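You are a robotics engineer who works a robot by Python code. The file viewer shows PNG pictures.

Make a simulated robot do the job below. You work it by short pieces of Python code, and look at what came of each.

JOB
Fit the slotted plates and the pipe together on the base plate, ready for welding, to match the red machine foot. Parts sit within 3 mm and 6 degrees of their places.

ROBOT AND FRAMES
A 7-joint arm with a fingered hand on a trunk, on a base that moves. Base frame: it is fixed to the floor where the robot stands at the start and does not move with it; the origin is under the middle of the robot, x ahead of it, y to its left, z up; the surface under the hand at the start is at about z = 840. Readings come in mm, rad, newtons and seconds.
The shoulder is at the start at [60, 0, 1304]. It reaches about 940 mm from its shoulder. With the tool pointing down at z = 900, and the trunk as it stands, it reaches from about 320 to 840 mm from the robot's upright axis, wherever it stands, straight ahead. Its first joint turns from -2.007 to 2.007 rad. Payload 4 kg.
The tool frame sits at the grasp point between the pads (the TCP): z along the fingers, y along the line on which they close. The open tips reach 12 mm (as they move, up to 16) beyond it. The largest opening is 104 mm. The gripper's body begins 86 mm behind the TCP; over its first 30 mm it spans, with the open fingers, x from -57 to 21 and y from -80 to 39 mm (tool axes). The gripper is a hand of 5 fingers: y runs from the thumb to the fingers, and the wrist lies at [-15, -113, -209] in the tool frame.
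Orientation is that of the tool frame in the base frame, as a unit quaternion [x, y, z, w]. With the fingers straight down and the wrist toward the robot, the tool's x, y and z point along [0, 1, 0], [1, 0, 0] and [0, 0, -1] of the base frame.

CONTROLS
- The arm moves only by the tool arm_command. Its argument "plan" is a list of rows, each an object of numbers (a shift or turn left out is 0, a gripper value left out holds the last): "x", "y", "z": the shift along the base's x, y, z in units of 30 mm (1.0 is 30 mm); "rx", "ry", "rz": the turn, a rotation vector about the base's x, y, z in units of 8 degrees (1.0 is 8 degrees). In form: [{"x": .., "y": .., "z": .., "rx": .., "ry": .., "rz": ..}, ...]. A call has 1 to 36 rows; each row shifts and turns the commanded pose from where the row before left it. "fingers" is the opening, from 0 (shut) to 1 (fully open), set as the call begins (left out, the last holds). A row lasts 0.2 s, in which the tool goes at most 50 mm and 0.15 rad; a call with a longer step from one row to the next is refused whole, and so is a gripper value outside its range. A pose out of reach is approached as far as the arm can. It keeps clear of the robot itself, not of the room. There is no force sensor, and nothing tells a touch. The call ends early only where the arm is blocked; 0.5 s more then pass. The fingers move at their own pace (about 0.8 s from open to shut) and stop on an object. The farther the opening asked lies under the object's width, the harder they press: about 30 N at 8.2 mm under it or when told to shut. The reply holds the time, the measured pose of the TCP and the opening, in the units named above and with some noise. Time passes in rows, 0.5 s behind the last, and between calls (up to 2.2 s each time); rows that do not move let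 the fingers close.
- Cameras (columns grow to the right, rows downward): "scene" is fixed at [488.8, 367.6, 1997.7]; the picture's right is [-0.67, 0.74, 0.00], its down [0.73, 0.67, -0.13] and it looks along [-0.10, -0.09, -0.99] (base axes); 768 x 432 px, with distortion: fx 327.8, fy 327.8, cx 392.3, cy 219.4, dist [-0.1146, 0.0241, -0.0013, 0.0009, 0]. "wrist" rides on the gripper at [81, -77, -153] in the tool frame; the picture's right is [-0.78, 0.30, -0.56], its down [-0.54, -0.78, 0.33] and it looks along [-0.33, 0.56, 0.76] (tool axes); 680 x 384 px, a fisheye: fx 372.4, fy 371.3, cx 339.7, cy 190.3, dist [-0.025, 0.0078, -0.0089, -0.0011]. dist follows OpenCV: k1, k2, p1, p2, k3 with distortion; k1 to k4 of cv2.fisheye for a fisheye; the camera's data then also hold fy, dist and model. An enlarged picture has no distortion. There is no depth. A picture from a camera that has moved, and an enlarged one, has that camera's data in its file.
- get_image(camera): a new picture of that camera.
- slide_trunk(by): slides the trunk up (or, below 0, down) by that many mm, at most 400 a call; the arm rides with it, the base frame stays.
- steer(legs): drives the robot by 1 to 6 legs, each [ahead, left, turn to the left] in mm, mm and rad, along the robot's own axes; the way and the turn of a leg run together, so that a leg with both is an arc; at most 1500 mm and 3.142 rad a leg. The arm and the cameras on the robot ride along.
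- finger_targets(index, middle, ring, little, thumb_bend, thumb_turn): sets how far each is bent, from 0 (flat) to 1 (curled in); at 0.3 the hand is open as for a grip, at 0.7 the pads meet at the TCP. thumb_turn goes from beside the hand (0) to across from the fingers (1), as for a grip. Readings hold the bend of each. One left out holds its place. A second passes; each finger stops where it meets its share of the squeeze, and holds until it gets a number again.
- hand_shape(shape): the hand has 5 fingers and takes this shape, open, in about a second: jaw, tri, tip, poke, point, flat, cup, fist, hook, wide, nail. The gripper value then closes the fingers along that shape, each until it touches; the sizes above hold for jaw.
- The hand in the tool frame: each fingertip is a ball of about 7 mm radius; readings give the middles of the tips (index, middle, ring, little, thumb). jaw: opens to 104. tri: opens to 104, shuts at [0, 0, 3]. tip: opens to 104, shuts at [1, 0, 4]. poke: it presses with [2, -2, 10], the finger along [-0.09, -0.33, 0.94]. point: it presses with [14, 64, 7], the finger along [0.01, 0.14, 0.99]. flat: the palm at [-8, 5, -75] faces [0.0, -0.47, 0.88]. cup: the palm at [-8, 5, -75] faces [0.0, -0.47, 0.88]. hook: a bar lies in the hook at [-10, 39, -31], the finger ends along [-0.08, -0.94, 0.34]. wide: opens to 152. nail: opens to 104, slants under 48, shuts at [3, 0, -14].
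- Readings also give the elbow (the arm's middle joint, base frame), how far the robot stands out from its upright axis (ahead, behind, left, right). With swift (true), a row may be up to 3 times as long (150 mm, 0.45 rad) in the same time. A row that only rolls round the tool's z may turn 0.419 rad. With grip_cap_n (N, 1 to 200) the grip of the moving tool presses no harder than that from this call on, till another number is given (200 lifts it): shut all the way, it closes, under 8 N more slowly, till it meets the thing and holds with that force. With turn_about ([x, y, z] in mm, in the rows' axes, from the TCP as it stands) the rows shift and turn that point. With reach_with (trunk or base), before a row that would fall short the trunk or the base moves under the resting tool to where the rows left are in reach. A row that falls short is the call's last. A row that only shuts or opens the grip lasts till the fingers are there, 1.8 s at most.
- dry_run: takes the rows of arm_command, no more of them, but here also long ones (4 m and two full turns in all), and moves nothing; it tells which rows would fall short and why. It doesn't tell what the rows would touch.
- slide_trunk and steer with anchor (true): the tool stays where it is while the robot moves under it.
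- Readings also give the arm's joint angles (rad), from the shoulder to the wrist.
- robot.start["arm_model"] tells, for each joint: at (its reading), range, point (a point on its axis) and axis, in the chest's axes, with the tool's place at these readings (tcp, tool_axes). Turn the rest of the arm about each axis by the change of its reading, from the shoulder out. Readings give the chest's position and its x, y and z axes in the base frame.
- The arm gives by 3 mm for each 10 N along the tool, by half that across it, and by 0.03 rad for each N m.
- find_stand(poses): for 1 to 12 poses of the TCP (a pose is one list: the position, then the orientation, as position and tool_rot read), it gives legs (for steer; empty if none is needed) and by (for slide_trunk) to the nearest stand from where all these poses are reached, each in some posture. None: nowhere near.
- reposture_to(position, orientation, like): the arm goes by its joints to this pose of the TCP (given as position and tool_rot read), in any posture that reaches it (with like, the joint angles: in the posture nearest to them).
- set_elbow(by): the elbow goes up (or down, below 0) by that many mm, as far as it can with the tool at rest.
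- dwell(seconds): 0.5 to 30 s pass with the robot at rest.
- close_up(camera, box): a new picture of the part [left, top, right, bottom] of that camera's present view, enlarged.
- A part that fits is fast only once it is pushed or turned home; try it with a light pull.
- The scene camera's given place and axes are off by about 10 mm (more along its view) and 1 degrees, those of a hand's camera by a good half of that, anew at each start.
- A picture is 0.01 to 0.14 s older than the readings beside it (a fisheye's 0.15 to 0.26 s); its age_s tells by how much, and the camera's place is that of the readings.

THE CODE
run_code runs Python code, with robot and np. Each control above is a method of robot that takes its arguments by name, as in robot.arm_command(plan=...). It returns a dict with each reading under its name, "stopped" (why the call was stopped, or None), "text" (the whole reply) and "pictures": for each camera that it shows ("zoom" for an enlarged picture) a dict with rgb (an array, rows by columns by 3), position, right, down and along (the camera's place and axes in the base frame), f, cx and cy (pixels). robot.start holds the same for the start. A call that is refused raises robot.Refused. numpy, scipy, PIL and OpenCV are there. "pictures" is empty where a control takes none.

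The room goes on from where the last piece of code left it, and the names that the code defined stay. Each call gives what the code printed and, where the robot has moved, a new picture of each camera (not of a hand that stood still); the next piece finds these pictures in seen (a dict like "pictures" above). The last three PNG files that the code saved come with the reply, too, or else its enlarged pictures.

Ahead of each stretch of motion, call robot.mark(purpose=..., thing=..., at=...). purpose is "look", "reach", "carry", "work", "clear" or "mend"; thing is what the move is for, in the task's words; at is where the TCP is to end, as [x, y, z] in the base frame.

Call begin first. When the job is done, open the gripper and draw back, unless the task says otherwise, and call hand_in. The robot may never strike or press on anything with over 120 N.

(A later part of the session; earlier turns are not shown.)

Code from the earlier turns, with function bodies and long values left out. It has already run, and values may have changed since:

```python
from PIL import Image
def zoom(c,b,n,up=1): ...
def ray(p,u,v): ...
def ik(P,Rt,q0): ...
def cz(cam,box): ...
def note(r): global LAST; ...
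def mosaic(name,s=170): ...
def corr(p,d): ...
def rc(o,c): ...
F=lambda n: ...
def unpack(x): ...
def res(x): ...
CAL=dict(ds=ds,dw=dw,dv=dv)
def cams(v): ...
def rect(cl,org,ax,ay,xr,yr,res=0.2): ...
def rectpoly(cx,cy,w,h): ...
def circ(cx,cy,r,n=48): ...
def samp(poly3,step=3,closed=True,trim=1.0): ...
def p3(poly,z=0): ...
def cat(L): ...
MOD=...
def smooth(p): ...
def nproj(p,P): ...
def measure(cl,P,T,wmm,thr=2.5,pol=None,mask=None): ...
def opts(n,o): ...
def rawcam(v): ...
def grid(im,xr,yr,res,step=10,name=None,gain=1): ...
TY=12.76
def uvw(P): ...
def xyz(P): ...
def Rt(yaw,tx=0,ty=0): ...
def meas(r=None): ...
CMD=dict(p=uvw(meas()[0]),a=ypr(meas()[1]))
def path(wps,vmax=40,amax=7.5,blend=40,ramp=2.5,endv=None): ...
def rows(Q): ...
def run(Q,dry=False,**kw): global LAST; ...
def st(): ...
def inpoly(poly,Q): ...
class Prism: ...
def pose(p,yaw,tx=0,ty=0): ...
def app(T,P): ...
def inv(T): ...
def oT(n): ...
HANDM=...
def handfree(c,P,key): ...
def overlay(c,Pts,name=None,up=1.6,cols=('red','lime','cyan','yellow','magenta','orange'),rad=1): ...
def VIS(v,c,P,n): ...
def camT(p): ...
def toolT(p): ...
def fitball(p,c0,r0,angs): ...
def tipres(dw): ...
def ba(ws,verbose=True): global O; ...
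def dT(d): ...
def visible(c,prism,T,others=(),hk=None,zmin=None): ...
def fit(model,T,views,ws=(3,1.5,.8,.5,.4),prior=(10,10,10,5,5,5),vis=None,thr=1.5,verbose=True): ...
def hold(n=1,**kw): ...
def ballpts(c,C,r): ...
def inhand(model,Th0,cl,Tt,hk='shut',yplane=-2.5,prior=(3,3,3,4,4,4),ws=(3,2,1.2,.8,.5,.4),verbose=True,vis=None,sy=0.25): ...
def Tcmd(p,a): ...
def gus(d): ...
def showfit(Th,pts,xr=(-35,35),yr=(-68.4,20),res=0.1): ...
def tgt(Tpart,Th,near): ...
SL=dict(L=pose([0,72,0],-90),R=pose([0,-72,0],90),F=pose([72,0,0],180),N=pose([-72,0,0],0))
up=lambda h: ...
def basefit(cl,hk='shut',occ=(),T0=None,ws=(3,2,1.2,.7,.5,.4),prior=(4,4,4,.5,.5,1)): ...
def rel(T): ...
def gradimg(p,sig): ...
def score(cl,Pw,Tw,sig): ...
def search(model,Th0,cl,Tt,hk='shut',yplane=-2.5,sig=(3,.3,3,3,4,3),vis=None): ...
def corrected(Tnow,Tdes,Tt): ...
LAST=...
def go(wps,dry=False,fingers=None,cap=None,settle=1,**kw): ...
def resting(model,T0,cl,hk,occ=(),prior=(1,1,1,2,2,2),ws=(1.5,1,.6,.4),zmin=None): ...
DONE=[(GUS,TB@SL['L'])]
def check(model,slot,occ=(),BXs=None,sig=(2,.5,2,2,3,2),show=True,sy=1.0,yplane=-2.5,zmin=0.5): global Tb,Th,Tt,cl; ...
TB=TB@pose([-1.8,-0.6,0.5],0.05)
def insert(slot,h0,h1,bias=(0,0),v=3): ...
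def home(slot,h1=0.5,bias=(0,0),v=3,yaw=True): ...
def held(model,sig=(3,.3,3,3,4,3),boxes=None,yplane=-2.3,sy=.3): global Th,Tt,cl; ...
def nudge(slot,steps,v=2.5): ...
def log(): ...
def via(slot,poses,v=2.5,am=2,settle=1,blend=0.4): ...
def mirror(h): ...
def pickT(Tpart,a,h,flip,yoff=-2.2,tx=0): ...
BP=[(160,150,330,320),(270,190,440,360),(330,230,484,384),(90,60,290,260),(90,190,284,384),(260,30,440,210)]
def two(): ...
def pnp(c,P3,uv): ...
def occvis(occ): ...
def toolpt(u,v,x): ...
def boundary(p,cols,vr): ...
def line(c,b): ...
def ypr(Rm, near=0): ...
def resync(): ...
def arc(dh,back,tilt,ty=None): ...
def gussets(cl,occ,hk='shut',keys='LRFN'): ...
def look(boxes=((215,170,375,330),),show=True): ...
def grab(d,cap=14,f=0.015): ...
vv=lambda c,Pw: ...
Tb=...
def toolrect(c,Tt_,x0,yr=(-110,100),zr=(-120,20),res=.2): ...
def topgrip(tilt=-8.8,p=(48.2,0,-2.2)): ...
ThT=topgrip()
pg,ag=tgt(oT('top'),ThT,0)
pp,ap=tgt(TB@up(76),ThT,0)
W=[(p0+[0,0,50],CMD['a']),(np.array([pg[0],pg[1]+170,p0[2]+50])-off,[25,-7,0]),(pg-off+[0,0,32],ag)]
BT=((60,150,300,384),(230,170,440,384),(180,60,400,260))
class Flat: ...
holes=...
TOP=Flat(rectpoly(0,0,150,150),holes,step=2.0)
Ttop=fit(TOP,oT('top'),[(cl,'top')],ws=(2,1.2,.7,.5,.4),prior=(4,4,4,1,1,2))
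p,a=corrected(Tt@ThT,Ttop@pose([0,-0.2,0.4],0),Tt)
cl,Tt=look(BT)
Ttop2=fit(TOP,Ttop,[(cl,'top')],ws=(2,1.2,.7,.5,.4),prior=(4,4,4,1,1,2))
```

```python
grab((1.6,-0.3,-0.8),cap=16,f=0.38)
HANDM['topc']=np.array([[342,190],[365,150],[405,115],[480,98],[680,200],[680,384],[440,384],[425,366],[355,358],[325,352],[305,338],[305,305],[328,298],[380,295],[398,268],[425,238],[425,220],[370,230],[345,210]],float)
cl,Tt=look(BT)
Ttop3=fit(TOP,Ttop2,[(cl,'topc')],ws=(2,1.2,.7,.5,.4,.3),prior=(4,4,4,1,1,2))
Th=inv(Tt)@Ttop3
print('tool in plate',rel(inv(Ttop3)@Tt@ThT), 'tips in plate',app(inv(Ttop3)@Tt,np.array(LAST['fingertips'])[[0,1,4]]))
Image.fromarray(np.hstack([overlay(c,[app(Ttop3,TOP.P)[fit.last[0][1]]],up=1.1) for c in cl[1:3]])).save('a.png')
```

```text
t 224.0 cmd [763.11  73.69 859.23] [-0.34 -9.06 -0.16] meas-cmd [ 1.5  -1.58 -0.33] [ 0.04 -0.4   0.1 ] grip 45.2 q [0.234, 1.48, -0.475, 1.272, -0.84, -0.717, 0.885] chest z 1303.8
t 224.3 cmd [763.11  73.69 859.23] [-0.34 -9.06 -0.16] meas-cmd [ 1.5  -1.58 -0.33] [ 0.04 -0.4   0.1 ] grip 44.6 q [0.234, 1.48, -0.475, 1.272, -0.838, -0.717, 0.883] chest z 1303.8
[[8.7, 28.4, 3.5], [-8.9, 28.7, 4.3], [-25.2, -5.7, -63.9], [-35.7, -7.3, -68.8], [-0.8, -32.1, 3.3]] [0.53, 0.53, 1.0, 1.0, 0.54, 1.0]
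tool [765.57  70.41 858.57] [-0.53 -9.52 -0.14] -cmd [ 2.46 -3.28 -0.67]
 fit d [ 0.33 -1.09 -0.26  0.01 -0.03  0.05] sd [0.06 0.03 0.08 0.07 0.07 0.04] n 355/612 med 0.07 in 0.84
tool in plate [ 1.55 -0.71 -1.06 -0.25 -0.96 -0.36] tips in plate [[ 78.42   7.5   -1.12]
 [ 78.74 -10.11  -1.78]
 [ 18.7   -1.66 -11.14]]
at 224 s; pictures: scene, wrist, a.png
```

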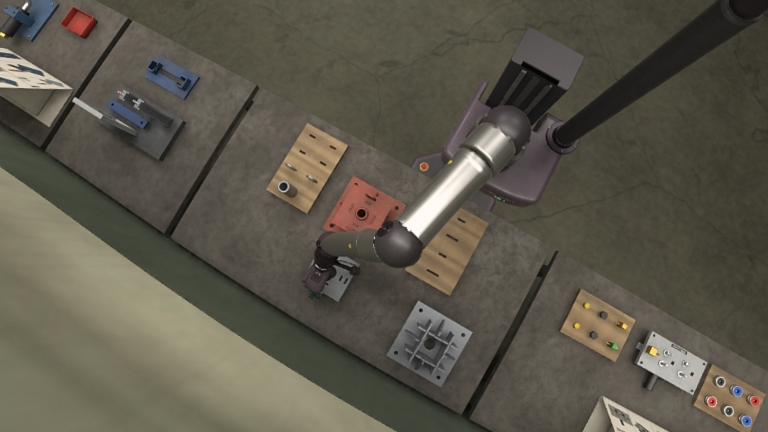

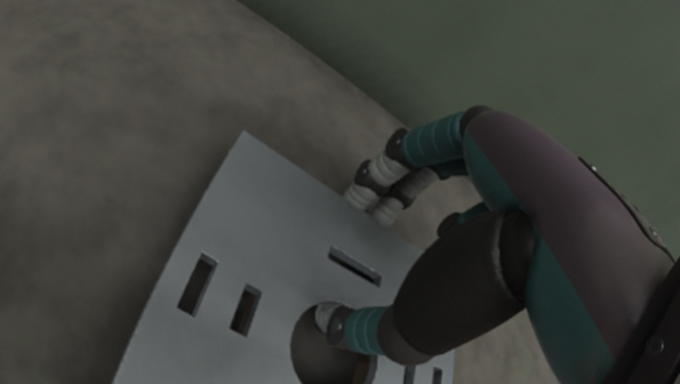

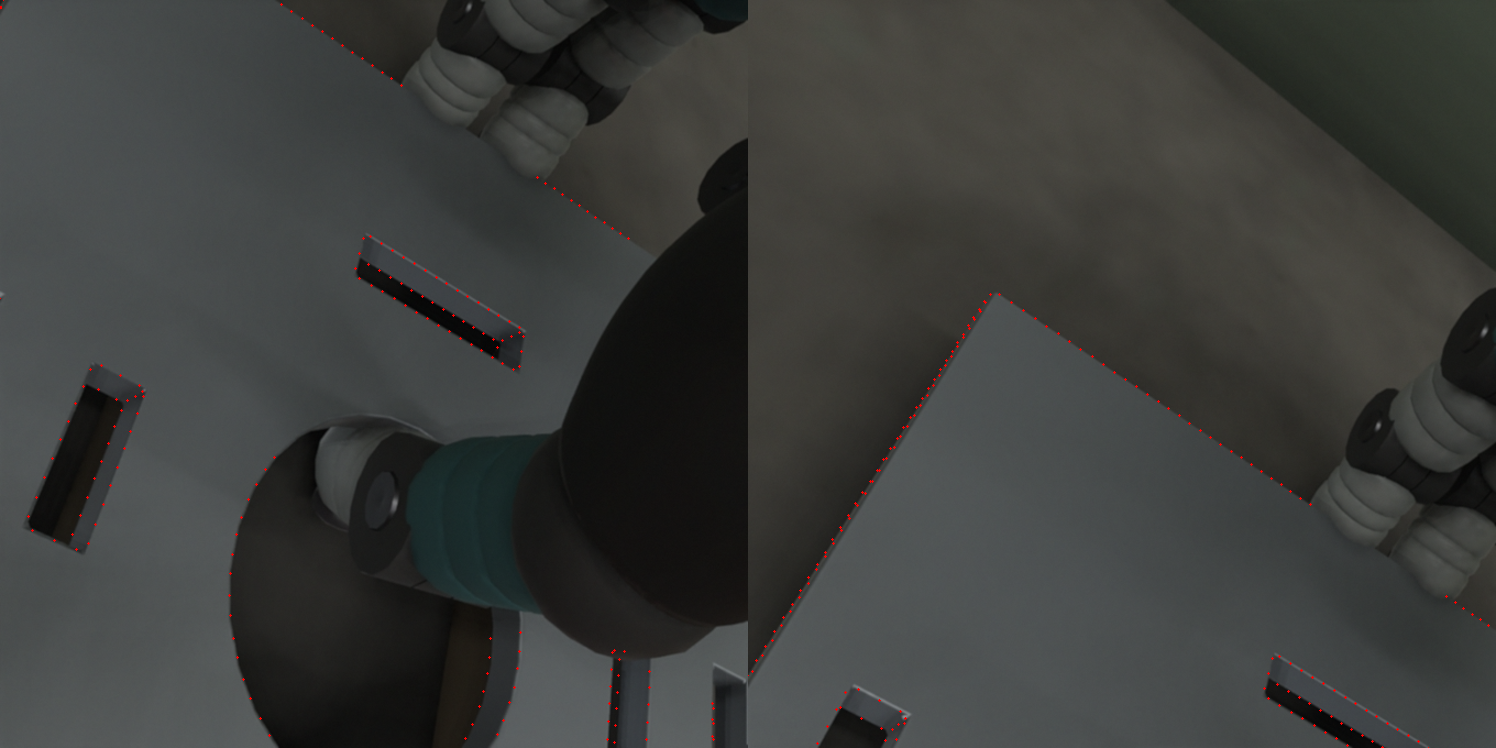

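```python
robot.mark(purpose='carry',thing='slotted top plate',at=[float(v) for v in xyz(pp)])
Th0=Th.copy()
go([(CMD['p']+[0,0,10],CMD['a'])],vmax=3,ramp=1.5)
def topfit(ws=(4,3,2,1.2,.7,.5,.4,.3),boxes=BT,show=True):
    global cl,Tt,Th
    cl,Tt=look(boxes)
    T=fit(TOP,Tt@Th,[(cl,'topc')],ws=ws,prior=(4,4,4,4,4,3)); Th=inv(Tt)@T
    topfit.pts=app(T,TOP.P)[fit.last[0][1]]
    print('plate',uvw(T[:3,3]),'rot in table',rel(inv(pose([0,0,0],TY))@T)[3:],'slip',rel(inv(Th0)@Th),'tips in plate',app(inv(Th),np.array(LAST['fingertips'])[[0,1,4]]).round(1).tolist())
    if show: Image.fromarray(np.hstack([overlay(c,[topfit.pts],up=1.1) for c in cl[:2]])).save('a.png')
    return T
T=topfit()
```

```text
t 225.8 cmd [763.11  73.69 869.23] [-0.34 -9.06 -0.16] meas-cmd [ 2.89 -2.21 -2.43] [-0.12 -0.72  0.08] grip 43.8 q [0.232, 1.459, -0.476, 1.295, -0.836, -0.724, 0.878] chest z 1303.3
tool [764.88  70.87 867.79] [-0.48 -9.86 -0.29] -cmd [ 1.77 -2.82 -1.45]
 fit d [-0.99 -0.55 -5.18 -0.33 -3.91  0.05] sd [0.07 0.03 0.1  0.09 0.1  0.04] n 358/633 med 0.10 in 0.88
plate [714.11  71.47 864.96] rot in table [-0.38 -4.   -0.08] slip [-0.99 -0.55 -5.18 -0.33 -3.91  0.05] tips in plate [[79.0, 8.2, -2.7], [79.2, -10.5, -2.5], [16.9, -0.4, -7.6]]
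at 226 s; pictures: scene, wrist, a.png
```

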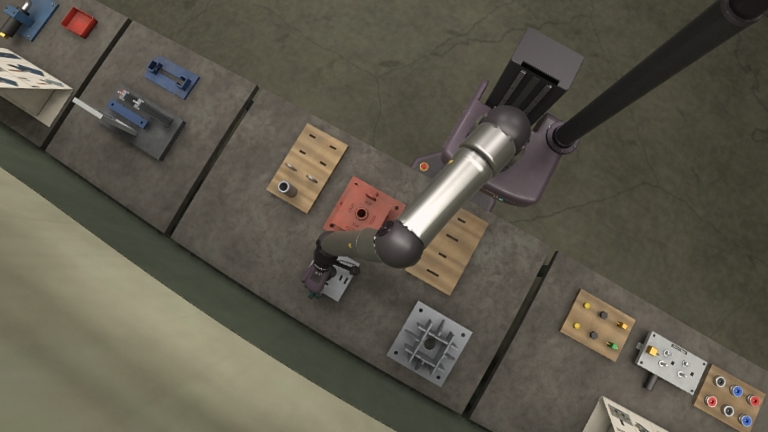

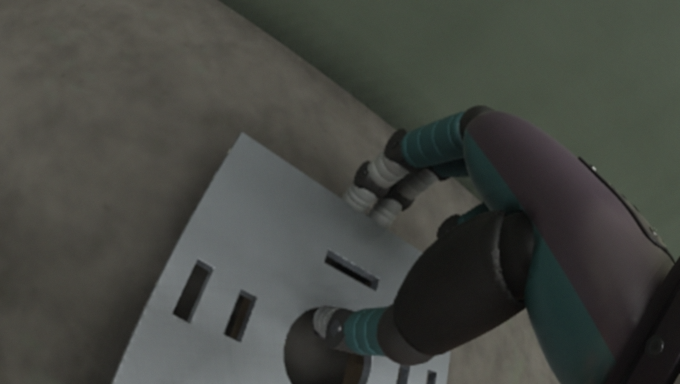

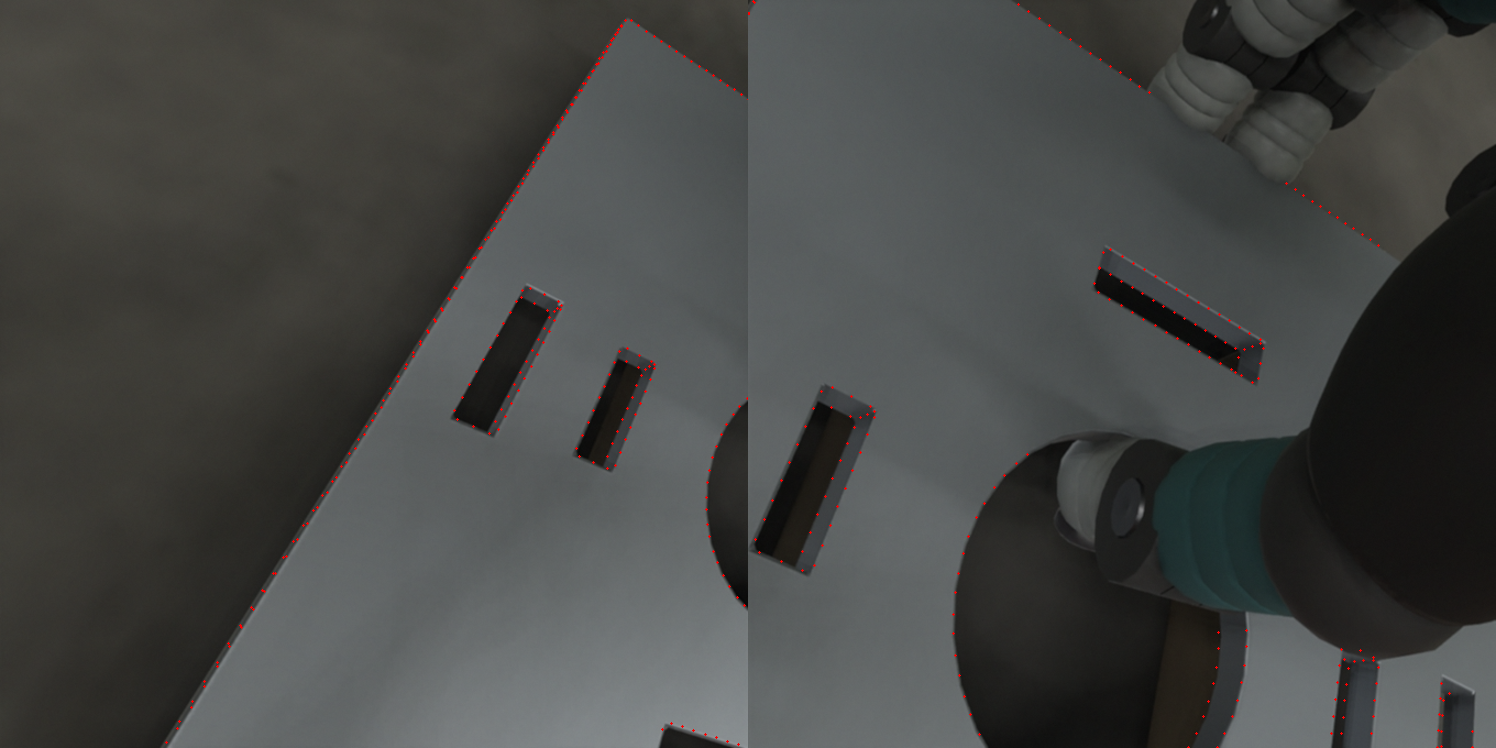

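```python
print(LAST['fingertips'],LAST['bend'])
def pin(box,px,up_,x0):
    z=cz('wrist',box); c=corr(z,CAL['dw']); T_=toolT(z); d=ray(c,px[0]/up_,px[1]/up_); o=app(inv(T_),c['position']); d=T_[:3,:3].T@d
    return o+d*(x0-o[0])/d[0]
for b,box,px,tip in [(0.43,BT[1],(368,560),(0.4,-42.2,3.0)),(0.54,BT[1],(381,501),(-.8,-32.1,3.3)),(0.6,BP[1],(314,478),(-.2,-22.2,2.7)),(0.68,BP[1],(352,360),(-1.2,-9.8,2.7))]:
    for x0 in (8,10):
        q=pin(box,px,1.1,x0+tip[0]); d=np.array(tip)-q; print('thumb',b,x0,q,'len',np.hypot(d[1],d[2]).round(1),'incl',np.degrees(np.arctan2(d[1],d[2])).round(1))
for b,box,px,tip in [(0.44,BT[2],(653,384),(8.8,40.3,3.6)),(0.53,BT[2],(630,426),(8.7,28.4,3.5)),(0.68,BP[1],(349,77),(8.2,5.5,3.8))]:
    for x0 in (7,9):
        q=pin(box,px,1.1,x0+tip[0]); d=np.array(tip)-q; print('index',b,x0,q,'len',np.hypot(d[1],d[2]).round(1),'incl',np.degrees(np.arctan2(-d[1],d[2])).round(1))
robot.mark(purpose='mend',thing='slotted top plate',at=[float(v) for v in xyz(CMD['p']-[0,0,10])])
go([(CMD['p']-[0,0,10.3],CMD['a'])],vmax=3,ramp=1.5)
T=topfit()
```

```text
[[8.9, 27.7, 4.8], [-9.8, 28.1, 4.7], [-26.1, -3.9, -64.8], [-37.3, -6.1, -71.5], [-0.1, -34.5, 3.4]] [0.54, 0.54, 1.0, 1.0, 0.51, 1.0]
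thumb 0.43 8 [  8.4  -47.24 -17.2 ] len 20.8 incl 14.0
thumb 0.43 10 [ 10.4  -48.02 -20.59] len 24.3 incl 13.9
thumb 0.54 8 [  7.2  -39.65 -14.02] len 18.9 incl 23.5
thumb 0.54 10 [  9.2  -40.62 -17.44] len 22.4 incl 22.3
thumb 0.6 8 [  7.8  -31.34 -14.46] len 19.4 incl 28.1
thumb 0.6 10 [  9.8  -32.55 -17.89] len 23.0 incl 26.7
thumb 0.68 8 [  6.8  -17.9  -13.06] len 17.7 incl 27.2
thumb 0.68 10 [  8.8  -19.45 -16.49] len 21.5 incl 26.7
index 0.44 7 [ 15.8   45.28 -12.24] len 16.6 incl 17.4
index 0.44 9 [ 17.8   41.56 -16.17] len 19.8 incl 3.7
index 0.53 7 [15.7  37.76 -9.16] len 15.7 incl 36.5
index 0.53 9 [ 17.7   34.28 -13.18] len 17.7 incl 19.4
index 0.68 7 [15.2  15.49 -7.39] len 15.0 incl 41.8
index 0.68 9 [ 17.2   12.72 -11.43] len 16.9 incl 25.4
t 227.1 cmd [763.11  73.69 858.93] [-0.34 -9.06 -0.16] meas-cmd [ 1.73 -3.28 -0.53] [-0.05 -0.23  0.13] grip 44.3 q [0.236, 1.478, -0.473, 1.271, -0.843, -0.714, 0.885] chest z 1303.4
tool [765.68  71.94 857.47] [-0.48 -9.47 -0.2 ] -cmd [ 2.57 -1.74 -1.46]
 fit d [ 0.31  0.65  4.43  0.34  3.74 -0.24] sd [0.06 0.03 0.09 0.07 0.08 0.04] n 357/620 med 0.07 in 0.89
plate [714.93  73.21 859.43] rot in table [ 0.06  0.13 -0.32] slip [-0.98  0.13 -0.75  0.01 -0.17 -0.19] tips in plate [[79.8, 7.1, -1.7], [79.2, -10.9, -1.8], [18.8, -1.0, -10.7]]
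at 227 s; pictures: scene, wrist, a.png
```

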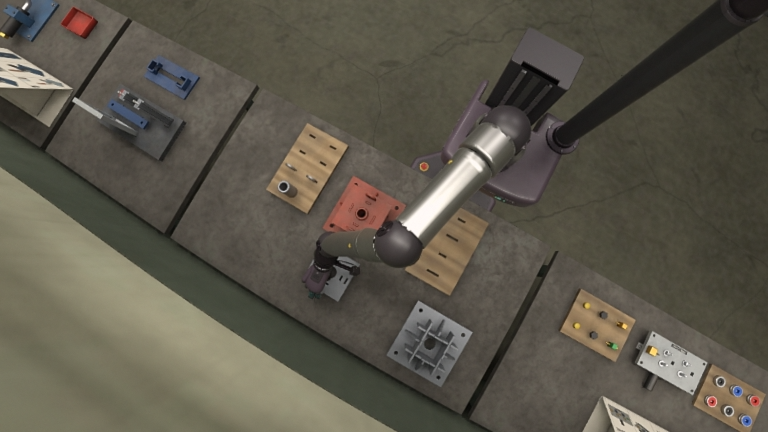

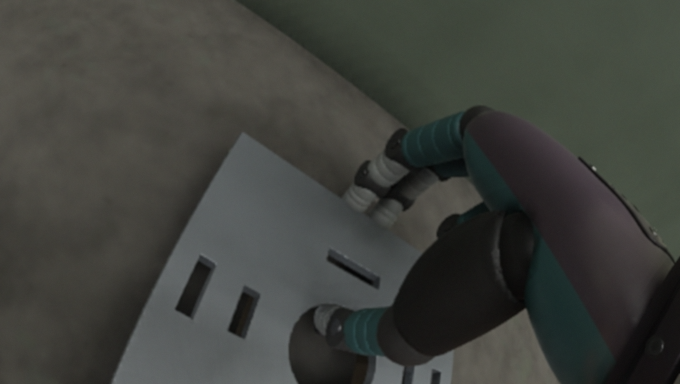

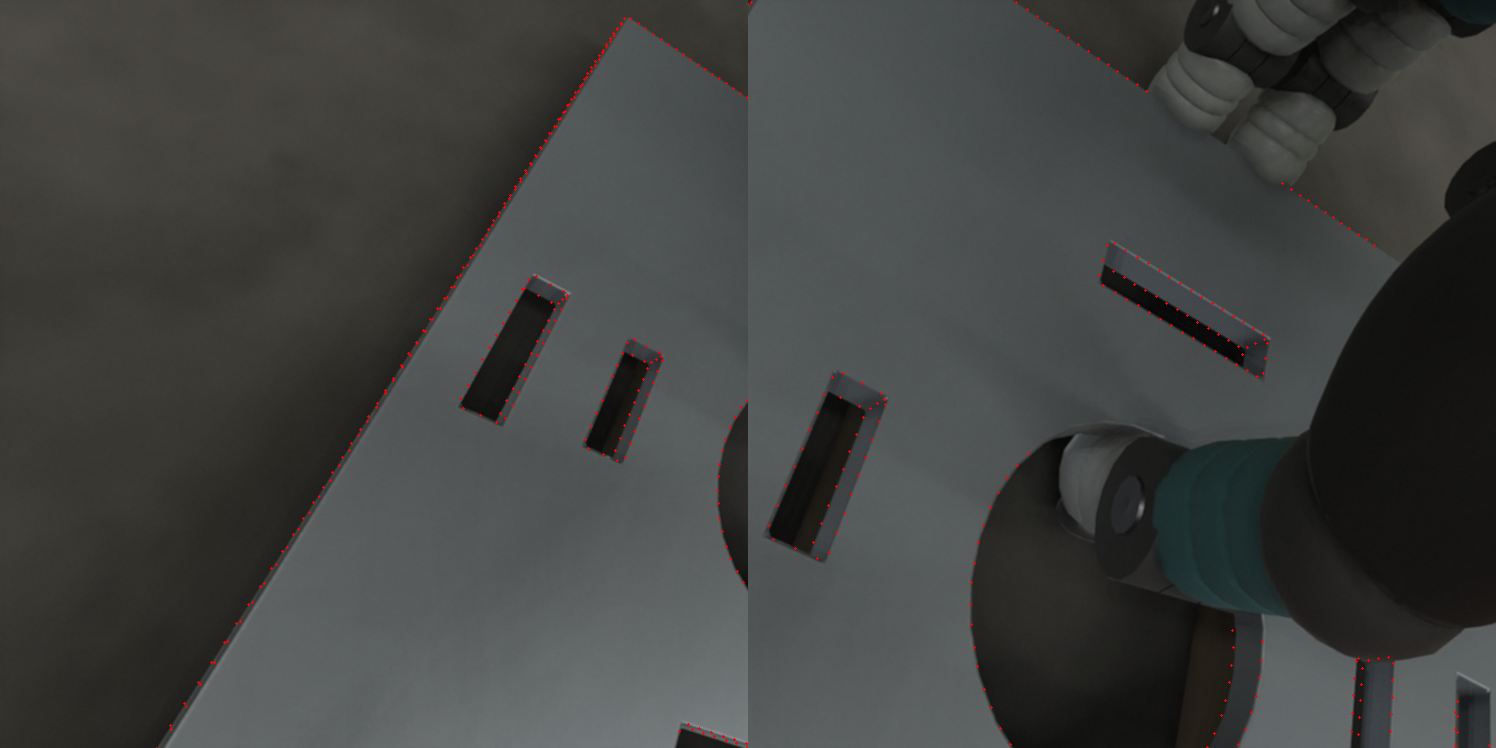

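```python
go([(CMD['p']+[0.8,0,-1.5],CMD['a']+[0,-3.2,0])],vmax=2,amax=1.5,ramp=1.2,settle=2,fingers=0.28,cap=26)
print(LAST['fingertips'],LAST['bend'])
T=topfit()
```

```text
t 228.8 cmd [763.91  73.69 857.43] [ -0.34 -12.26  -0.16] meas-cmd [ 0.52 -3.29  0.67] [-0.18  0.12 -0.09] grip 41.1 q [0.243, 1.491, -0.468, 1.285, -0.764, -0.761, 0.81] chest z 1303.2
[[9.1, 27.8, 4.4], [-9.8, 28.1, 4.7], [-26.1, -3.9, -64.8], [-37.3, -6.1, -71.5], [0.2, -31.5, 3.3]] [0.54, 0.54, 1.0, 1.0, 0.55, 1.0]
tool [765.64  71.46 858.59] [ -0.51 -12.28  -0.21] -cmd [ 1.72 -2.23  1.15]
 fit d [0.47 0.07 3.59 0.04 2.4  0.02] sd [0.06 0.03 0.09 0.07 0.07 0.04] n 339/607 med 0.06 in 0.88
plate [715.15  72.82 861.67] rot in table [ 0.08 -0.28 -0.33] slip [-0.52  0.2   2.85  0.06  2.23 -0.17] tips in plate [[78.6, 7.9, -1.9], [78.9, -11.0, -2.0], [20.4, -0.8, -13.1]]
at 229 s; pictures: scene, wrist, a.png
```

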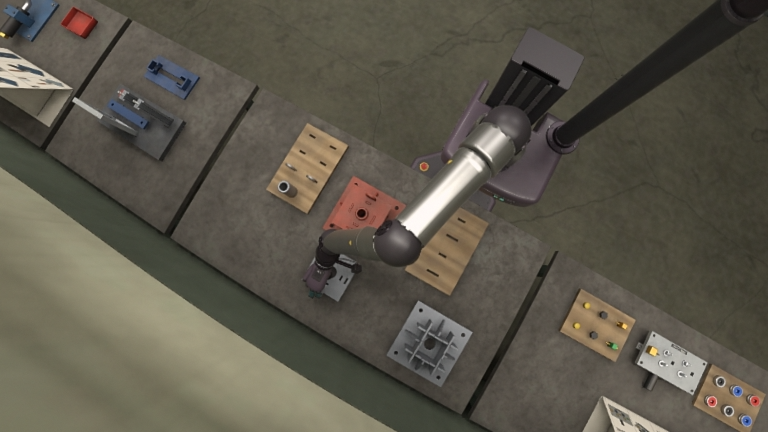

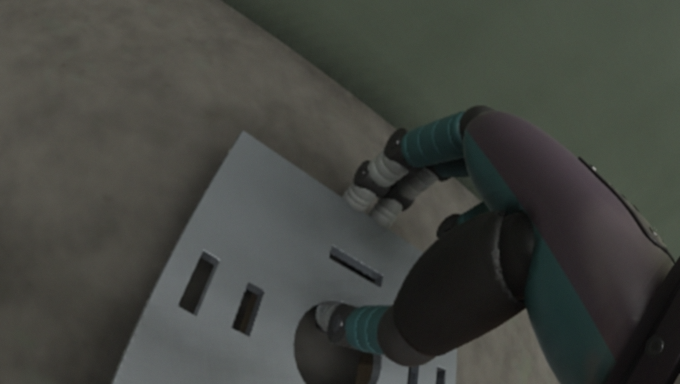

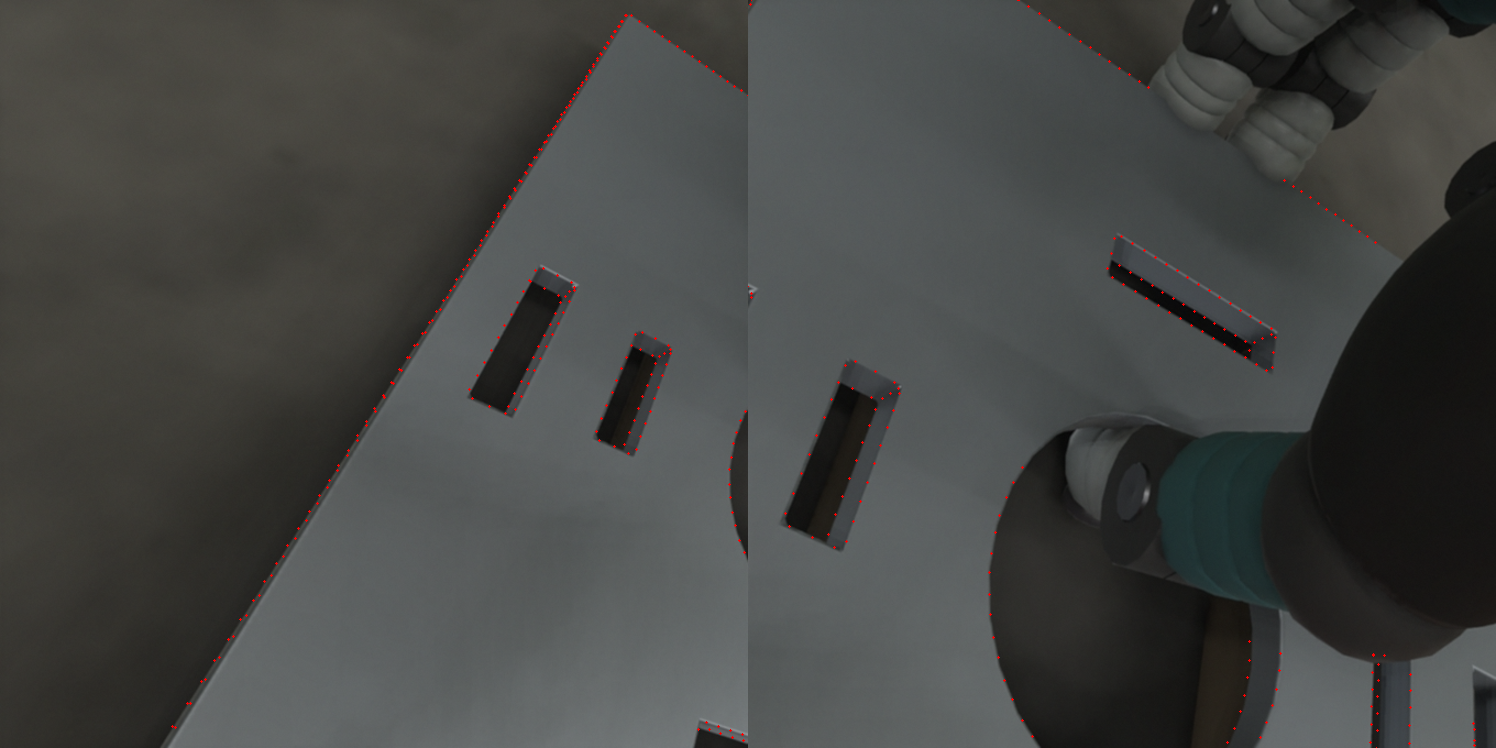

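```python
Th0=Th.copy()
robot.mark(purpose='carry',thing='slotted top plate',at=[float(v) for v in xyz(pp)])
go([(CMD['p']+[0,0,14],CMD['a'])],vmax=4,ramp=1.5)
print(LAST['fingertips'],LAST['bend'])
T=topfit()
```

```text
t 231.0 cmd [763.91  73.69 871.43] [ -0.34 -12.26  -0.16] meas-cmd [ 1.99 -0.85  0.47] [-0.01 -0.    0.29] grip 39.7 q [0.23, 1.454, -0.48, 1.321, -0.778, -0.773, 0.827] chest z 1300.5
[[9.1, 27.8, 4.4], [-9.8, 28.1, 4.7], [-26.1, -3.9, -64.8], [-37.3, -6.1, -71.5], [0.3, -31.7, 2.8]] [0.54, 0.54, 1.0, 1.0, 0.55, 1.0]
tool [765.56  71.92 871.66] [ -0.66 -12.34  -0.04] -cmd [ 1.65 -1.77  0.22]
 fit d [ 0.42 -0.49 -3.46 -0.98 -2.99  0.  ] sd [0.05 0.03 0.09 0.09 0.1  0.04] n 343/612 med 0.10 in 0.96
plate [715.51  72.91 871.24] rot in table [-0.75 -3.33 -0.46] slip [ 0.42 -0.49 -3.46 -0.98 -2.99  0.  ] tips in plate [[78.2, 8.4, -2.4], [78.4, -10.5, -2.9], [19.1, -0.1, -10.2]]
at 231 s; pictures: scene, wrist, a.png
```

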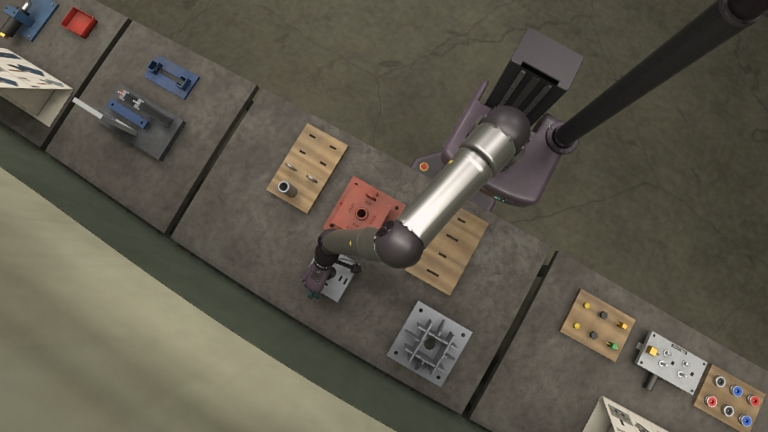

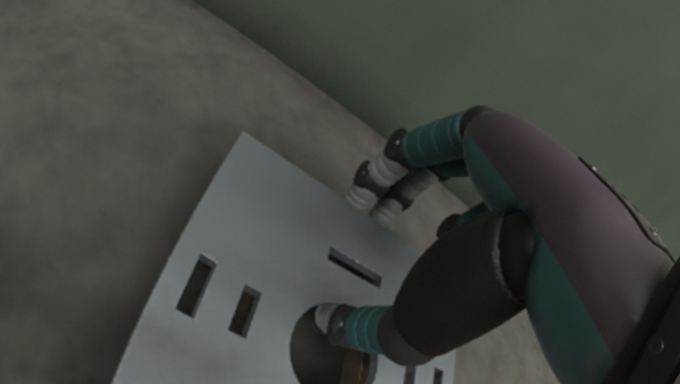

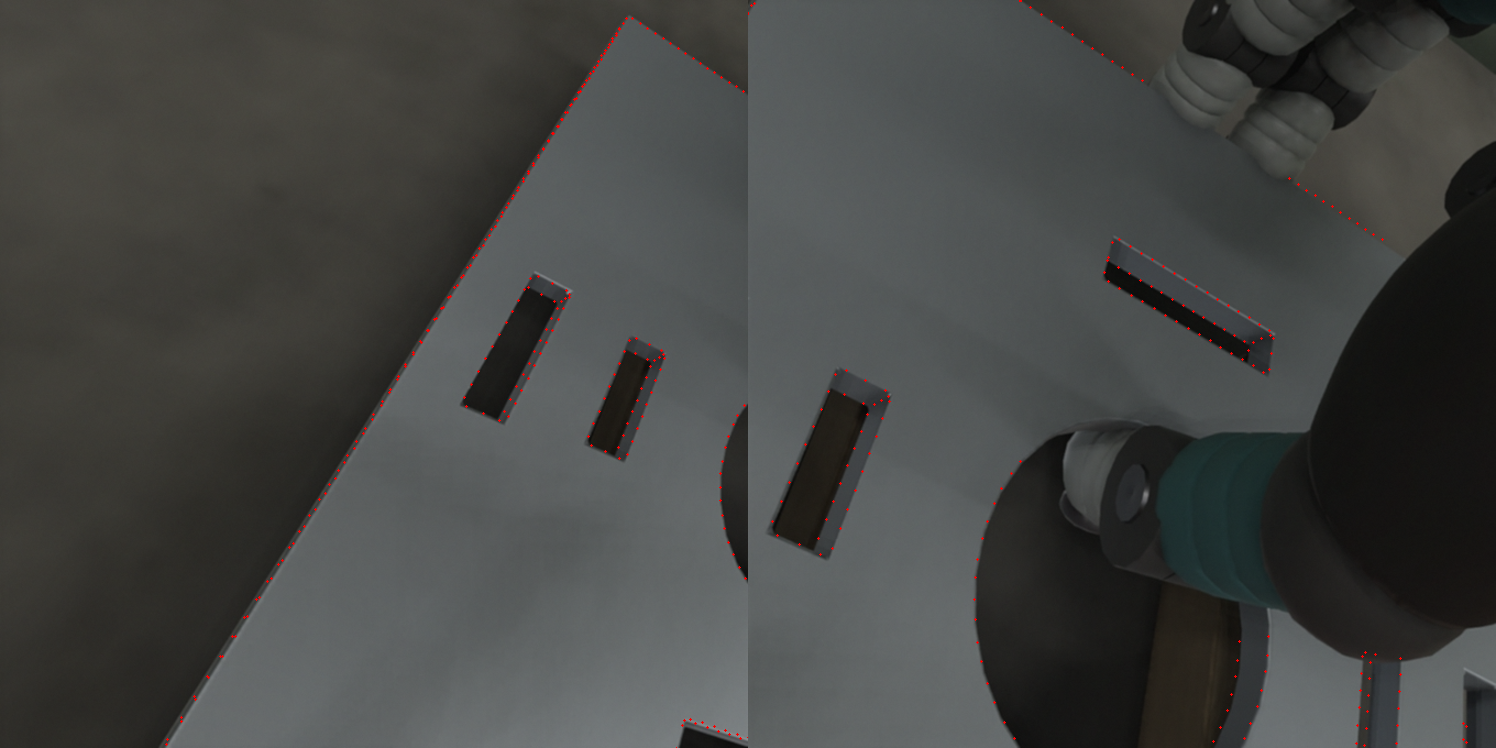

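```python
Th0=Th.copy()
T=topfit(show=False)
r=note(robot.dwell(seconds=2)); print(LAST['fingertips'],LAST['bend'])
T=topfit()
```

```text
tool [765.56  71.92 871.66] [ -0.66 -12.34  -0.04] -cmd [ 1.65 -1.77  0.22]
 fit d [ 0.   -0.   -0.01  0.01 -0.01  0.  ] sd [0.05 0.03 0.09 0.09 0.1  0.04] n 344/613 med 0.10 in 0.97
plate [715.51  72.91 871.23] rot in table [-0.74 -3.33 -0.46] slip [ 0.   -0.   -0.01  0.01 -0.01  0.  ] tips in plate [[78.2, 8.4, -2.4], [78.4, -10.5, -2.9], [19.1, -0.1, -10.2]]
t 233.0 pos [731.0, 239.0, 871.2] q [0.623, 0.775, 0.084, 0.066] grip 39.7 stopped None
[[9.1, 27.8, 4.4], [-9.8, 28.1, 4.7], [-26.1, -3.9, -64.8], [-37.3, -6.1, -71.5], [0.3, -31.7, 2.8]] [0.54, 0.54, 1.0, 1.0, 0.55, 1.0]
tool [765.56  71.74 870.96] [ -0.65 -12.27   0.01] -cmd [ 1.65 -1.95 -0.47]
 fit d [-0.01 -0.    0.01  0.14  0.   -0.01] sd [0.05 0.03 0.09 0.09 0.1  0.04] n 343/614 med 0.10 in 0.97
plate [715.51  72.71 870.6 ] rot in table [-0.54 -3.27 -0.45] slip [-0.   -0.    0.    0.15 -0.   -0.01] tips in plate [[78.2, 8.4, -2.4], [78.5, -10.5, -2.8], [19.1, -0.1, -10.2]]
at 233 s; pictures: scene, wrist, a.png
```

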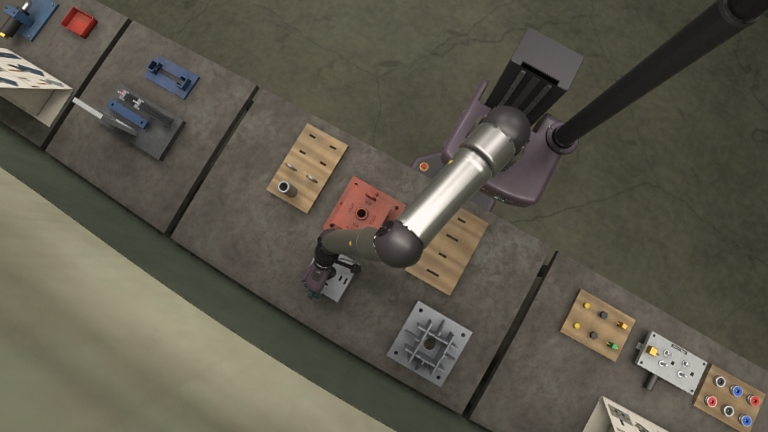

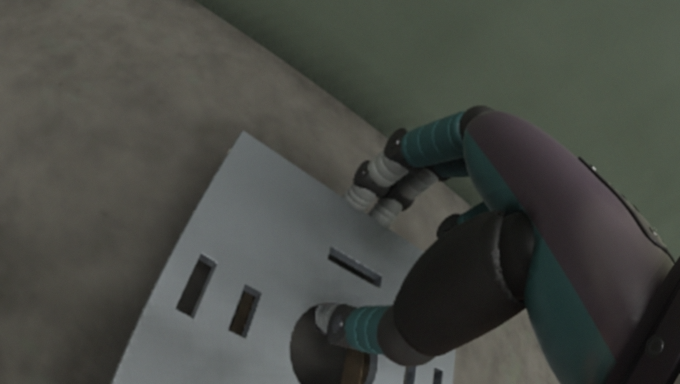

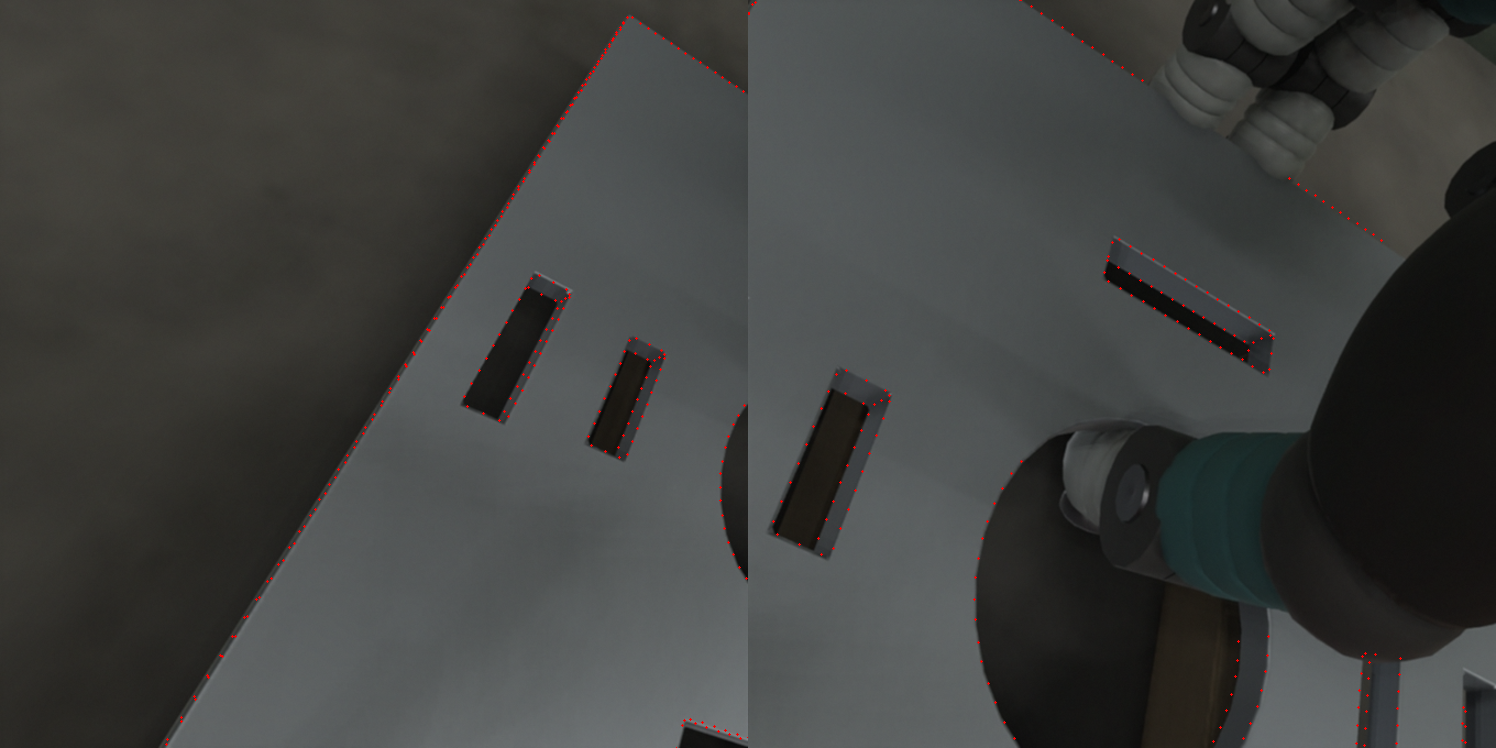

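```python
Th0=Th.copy()
p,a=corrected(Tt@Th,TB@up(76+14),Tt); print(p,a)
p0=CMD['p'].copy()
W=[(p0+[2,10,22],(CMD['a']*0.6+a*0.4)),(np.array([p[0]-12,p0[1]+215,p[2]+14]),a),(p+[0,-12,13],a),(p,a)]
Q=path(W,vmax=22,amax=2,blend=[15,70,14],ramp=5); print(len(Q)); 
go(W,dry=True,vmax=22,amax=2,blend=[15,70,14],ramp=5)
go(W,vmax=22,amax=2,blend=[15,70,14],ramp=5)
print(LAST['fingertips'],LAST['bend'])
T=topfit()
```

```text
[809.31 494.45 936.28] [-0.94 -8.99  0.39]
25
26 every row is in reach
fingertips at the last pose, as now bent (base frame): [[708.0, 674.0, 937.0], [711.0, 656.0, 937.0], [674.0, 631.0, 1000.0], [673.0, 619.0, 1005.0], [651.0, 653.0, 928.0]]
t 239.0 cmd [809.31 494.45 936.28] [-0.94 -8.99  0.39] meas-cmd [ 1.39 -1.02  0.32] [ 0.23  0.14 -0.01] grip 39.9 q [-0.675, 1.29, -0.524, 1.419, -0.11, -0.204, 0.822] chest z 1303.5
[[9.1, 27.8, 4.4], [-9.8, 28.1, 4.7], [-26.1, -3.9, -64.8], [-37.3, -6.1, -71.5], [0.3, -31.7, 2.8]] [0.54, 0.54, 1.0, 1.0, 0.55, 1.0]
tool [810.87 492.97 935.  ] [-0.85 -8.86  0.23] -cmd [ 1.56 -1.48 -1.28]
 fit d [-0.34  0.49 -0.28  0.01 -0.51 -0.63] sd [0.06 0.03 0.09 0.09 0.09 0.04] n 344/635 med 0.09 in 0.95
plate [760.55 494.59 937.34] rot in table [-0.3  -0.37 -1.25] slip [-0.34  0.49 -0.28  0.01 -0.51 -0.63] tips in plate [[78.4, 8.8, -2.8], [78.9, -10.1, -3.3], [19.4, -0.4, -10.1]]
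at 239 s; pictures: scene, wrist, a.png
```

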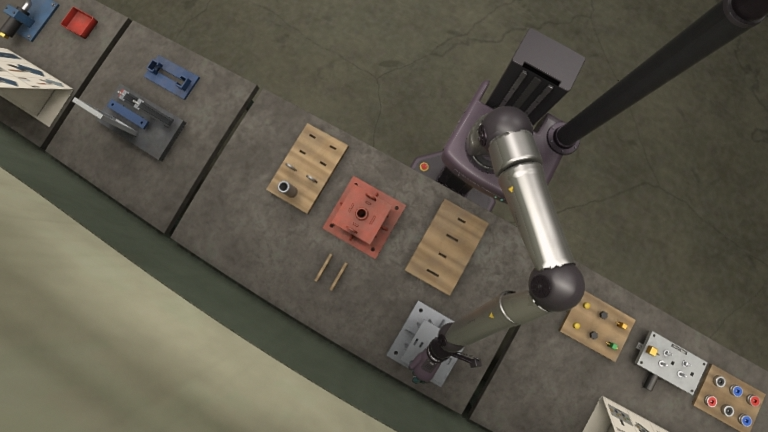

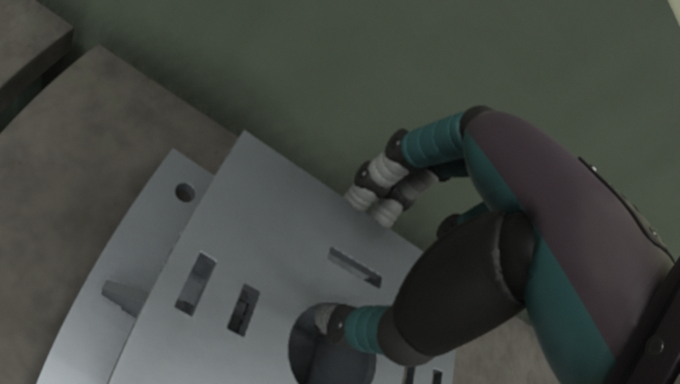

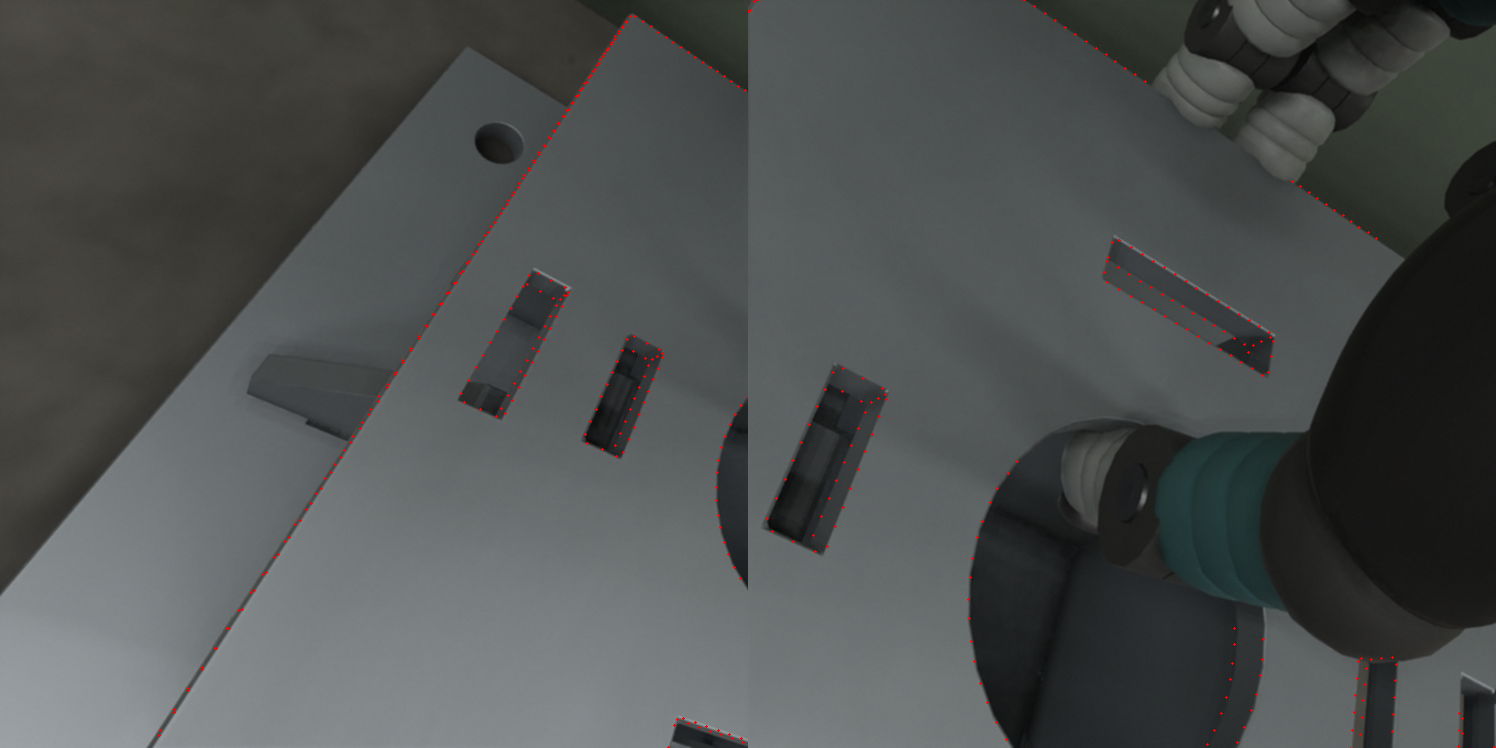

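```python
BT2=((140,125,260,245),(20,250,160,384),(165,235,285,355),(300,215,420,335),(260,280,400,384),(60,150,300,384),(230,170,440,384))
DN2=Prism([[14,-8.7],[14,0],[36.8,0],[38.4,2],[38.4,35],[45.6,35],[45.6,2],[47.2,0],[75,0],[75,70],[9,70],[9,75],[-9,75],[-9,70],[-75,70],[-75,0],[-47.2,0],[-45.6,2],[-45.6,35],[-38.4,35],[-38.4,2],[-36.8,0],[-14,0],[-14,-8.7]],step=1.5)
def tabpts(Tb_):
    L=[]
    for k,w in (('UF',15),('UN',15),('DL',9),('DR',9)):
        for ww,tt,h in ((w-1,2,76),(w,3,75),(w,3,70)):
            q=rectpoly(0,0,2*ww,2*tt); L.append(app(Tb_@SL[k],samp(np.c_[q,np.full(4,h)],1.0)[0]))
    return np.vstack(L)
def topcheck(show=True):
    global Tb
    T=topfit(ws=(2,1.2,.7,.5,.4,.3),boxes=BT2,show=False)
    Tb=basefit(cl,hk='topc',occ=[(TOP,T)]+DONE,prior=(4,4,2,.25,.25,.5),ws=(3,2,1.2,.7,.5,.4,.3))
    e=rel(inv(Tb)@T); print('top plate in base',e)
    bp=app(Tb,MOD['base'][0])[fit.last[0][1]]
    tp=tabpts(Tb); tp=tp[~TOP.blocks(app(inv(T),cl[0]['position']),app(inv(T),tp))]
    if show:
        ims=[]
        for c in (cl[0],cl[2],cl[3]):
            c2=dict(c); c2['rgb']=np.clip(c['rgb']*2.0,0,255).astype('uint8'); ims.append(overlay(c2,[topfit.pts,bp,tp],up=0.9))
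        Image.fromarray(np.hstack(ims)).save('a.png')
    return e
e=topcheck()
Image.fromarray(np.hstack([np.clip(c['rgb']*2.2,0,255).astype('uint8') for c in (cl[2],cl[3])])).save('b.png')
```

```text
tool [810.87 492.97 935.  ] [-0.85 -8.86  0.23] -cmd [ 1.56 -1.48 -1.28]
 fit d [-0.04 -0.02  0.03  0.   -0.04  0.02] sd [0.06 0.03 0.09 0.09 0.1  0.03] n 357/635 med 0.09 in 0.95
plate [760.51 494.56 937.37] rot in table [-0.3  -0.41 -1.23] slip [-0.38  0.46 -0.25  0.01 -0.55 -0.61] tips in plate [[78.4, 8.8, -2.9], [78.9, -10.1, -3.3], [19.4, -0.3, -10.2]]
 fit d [-1.19 -0.9  -0.32  0.02 -0.05  0.07] sd [0.18 0.09 0.7  0.23 0.22 0.05] n 73/171 med 0.02 in 0.96
top plate in base [ 0.8   1.54 89.38 -0.32 -0.36 -0.3 ]
at 239 s; pictures: a.png, b.png
```

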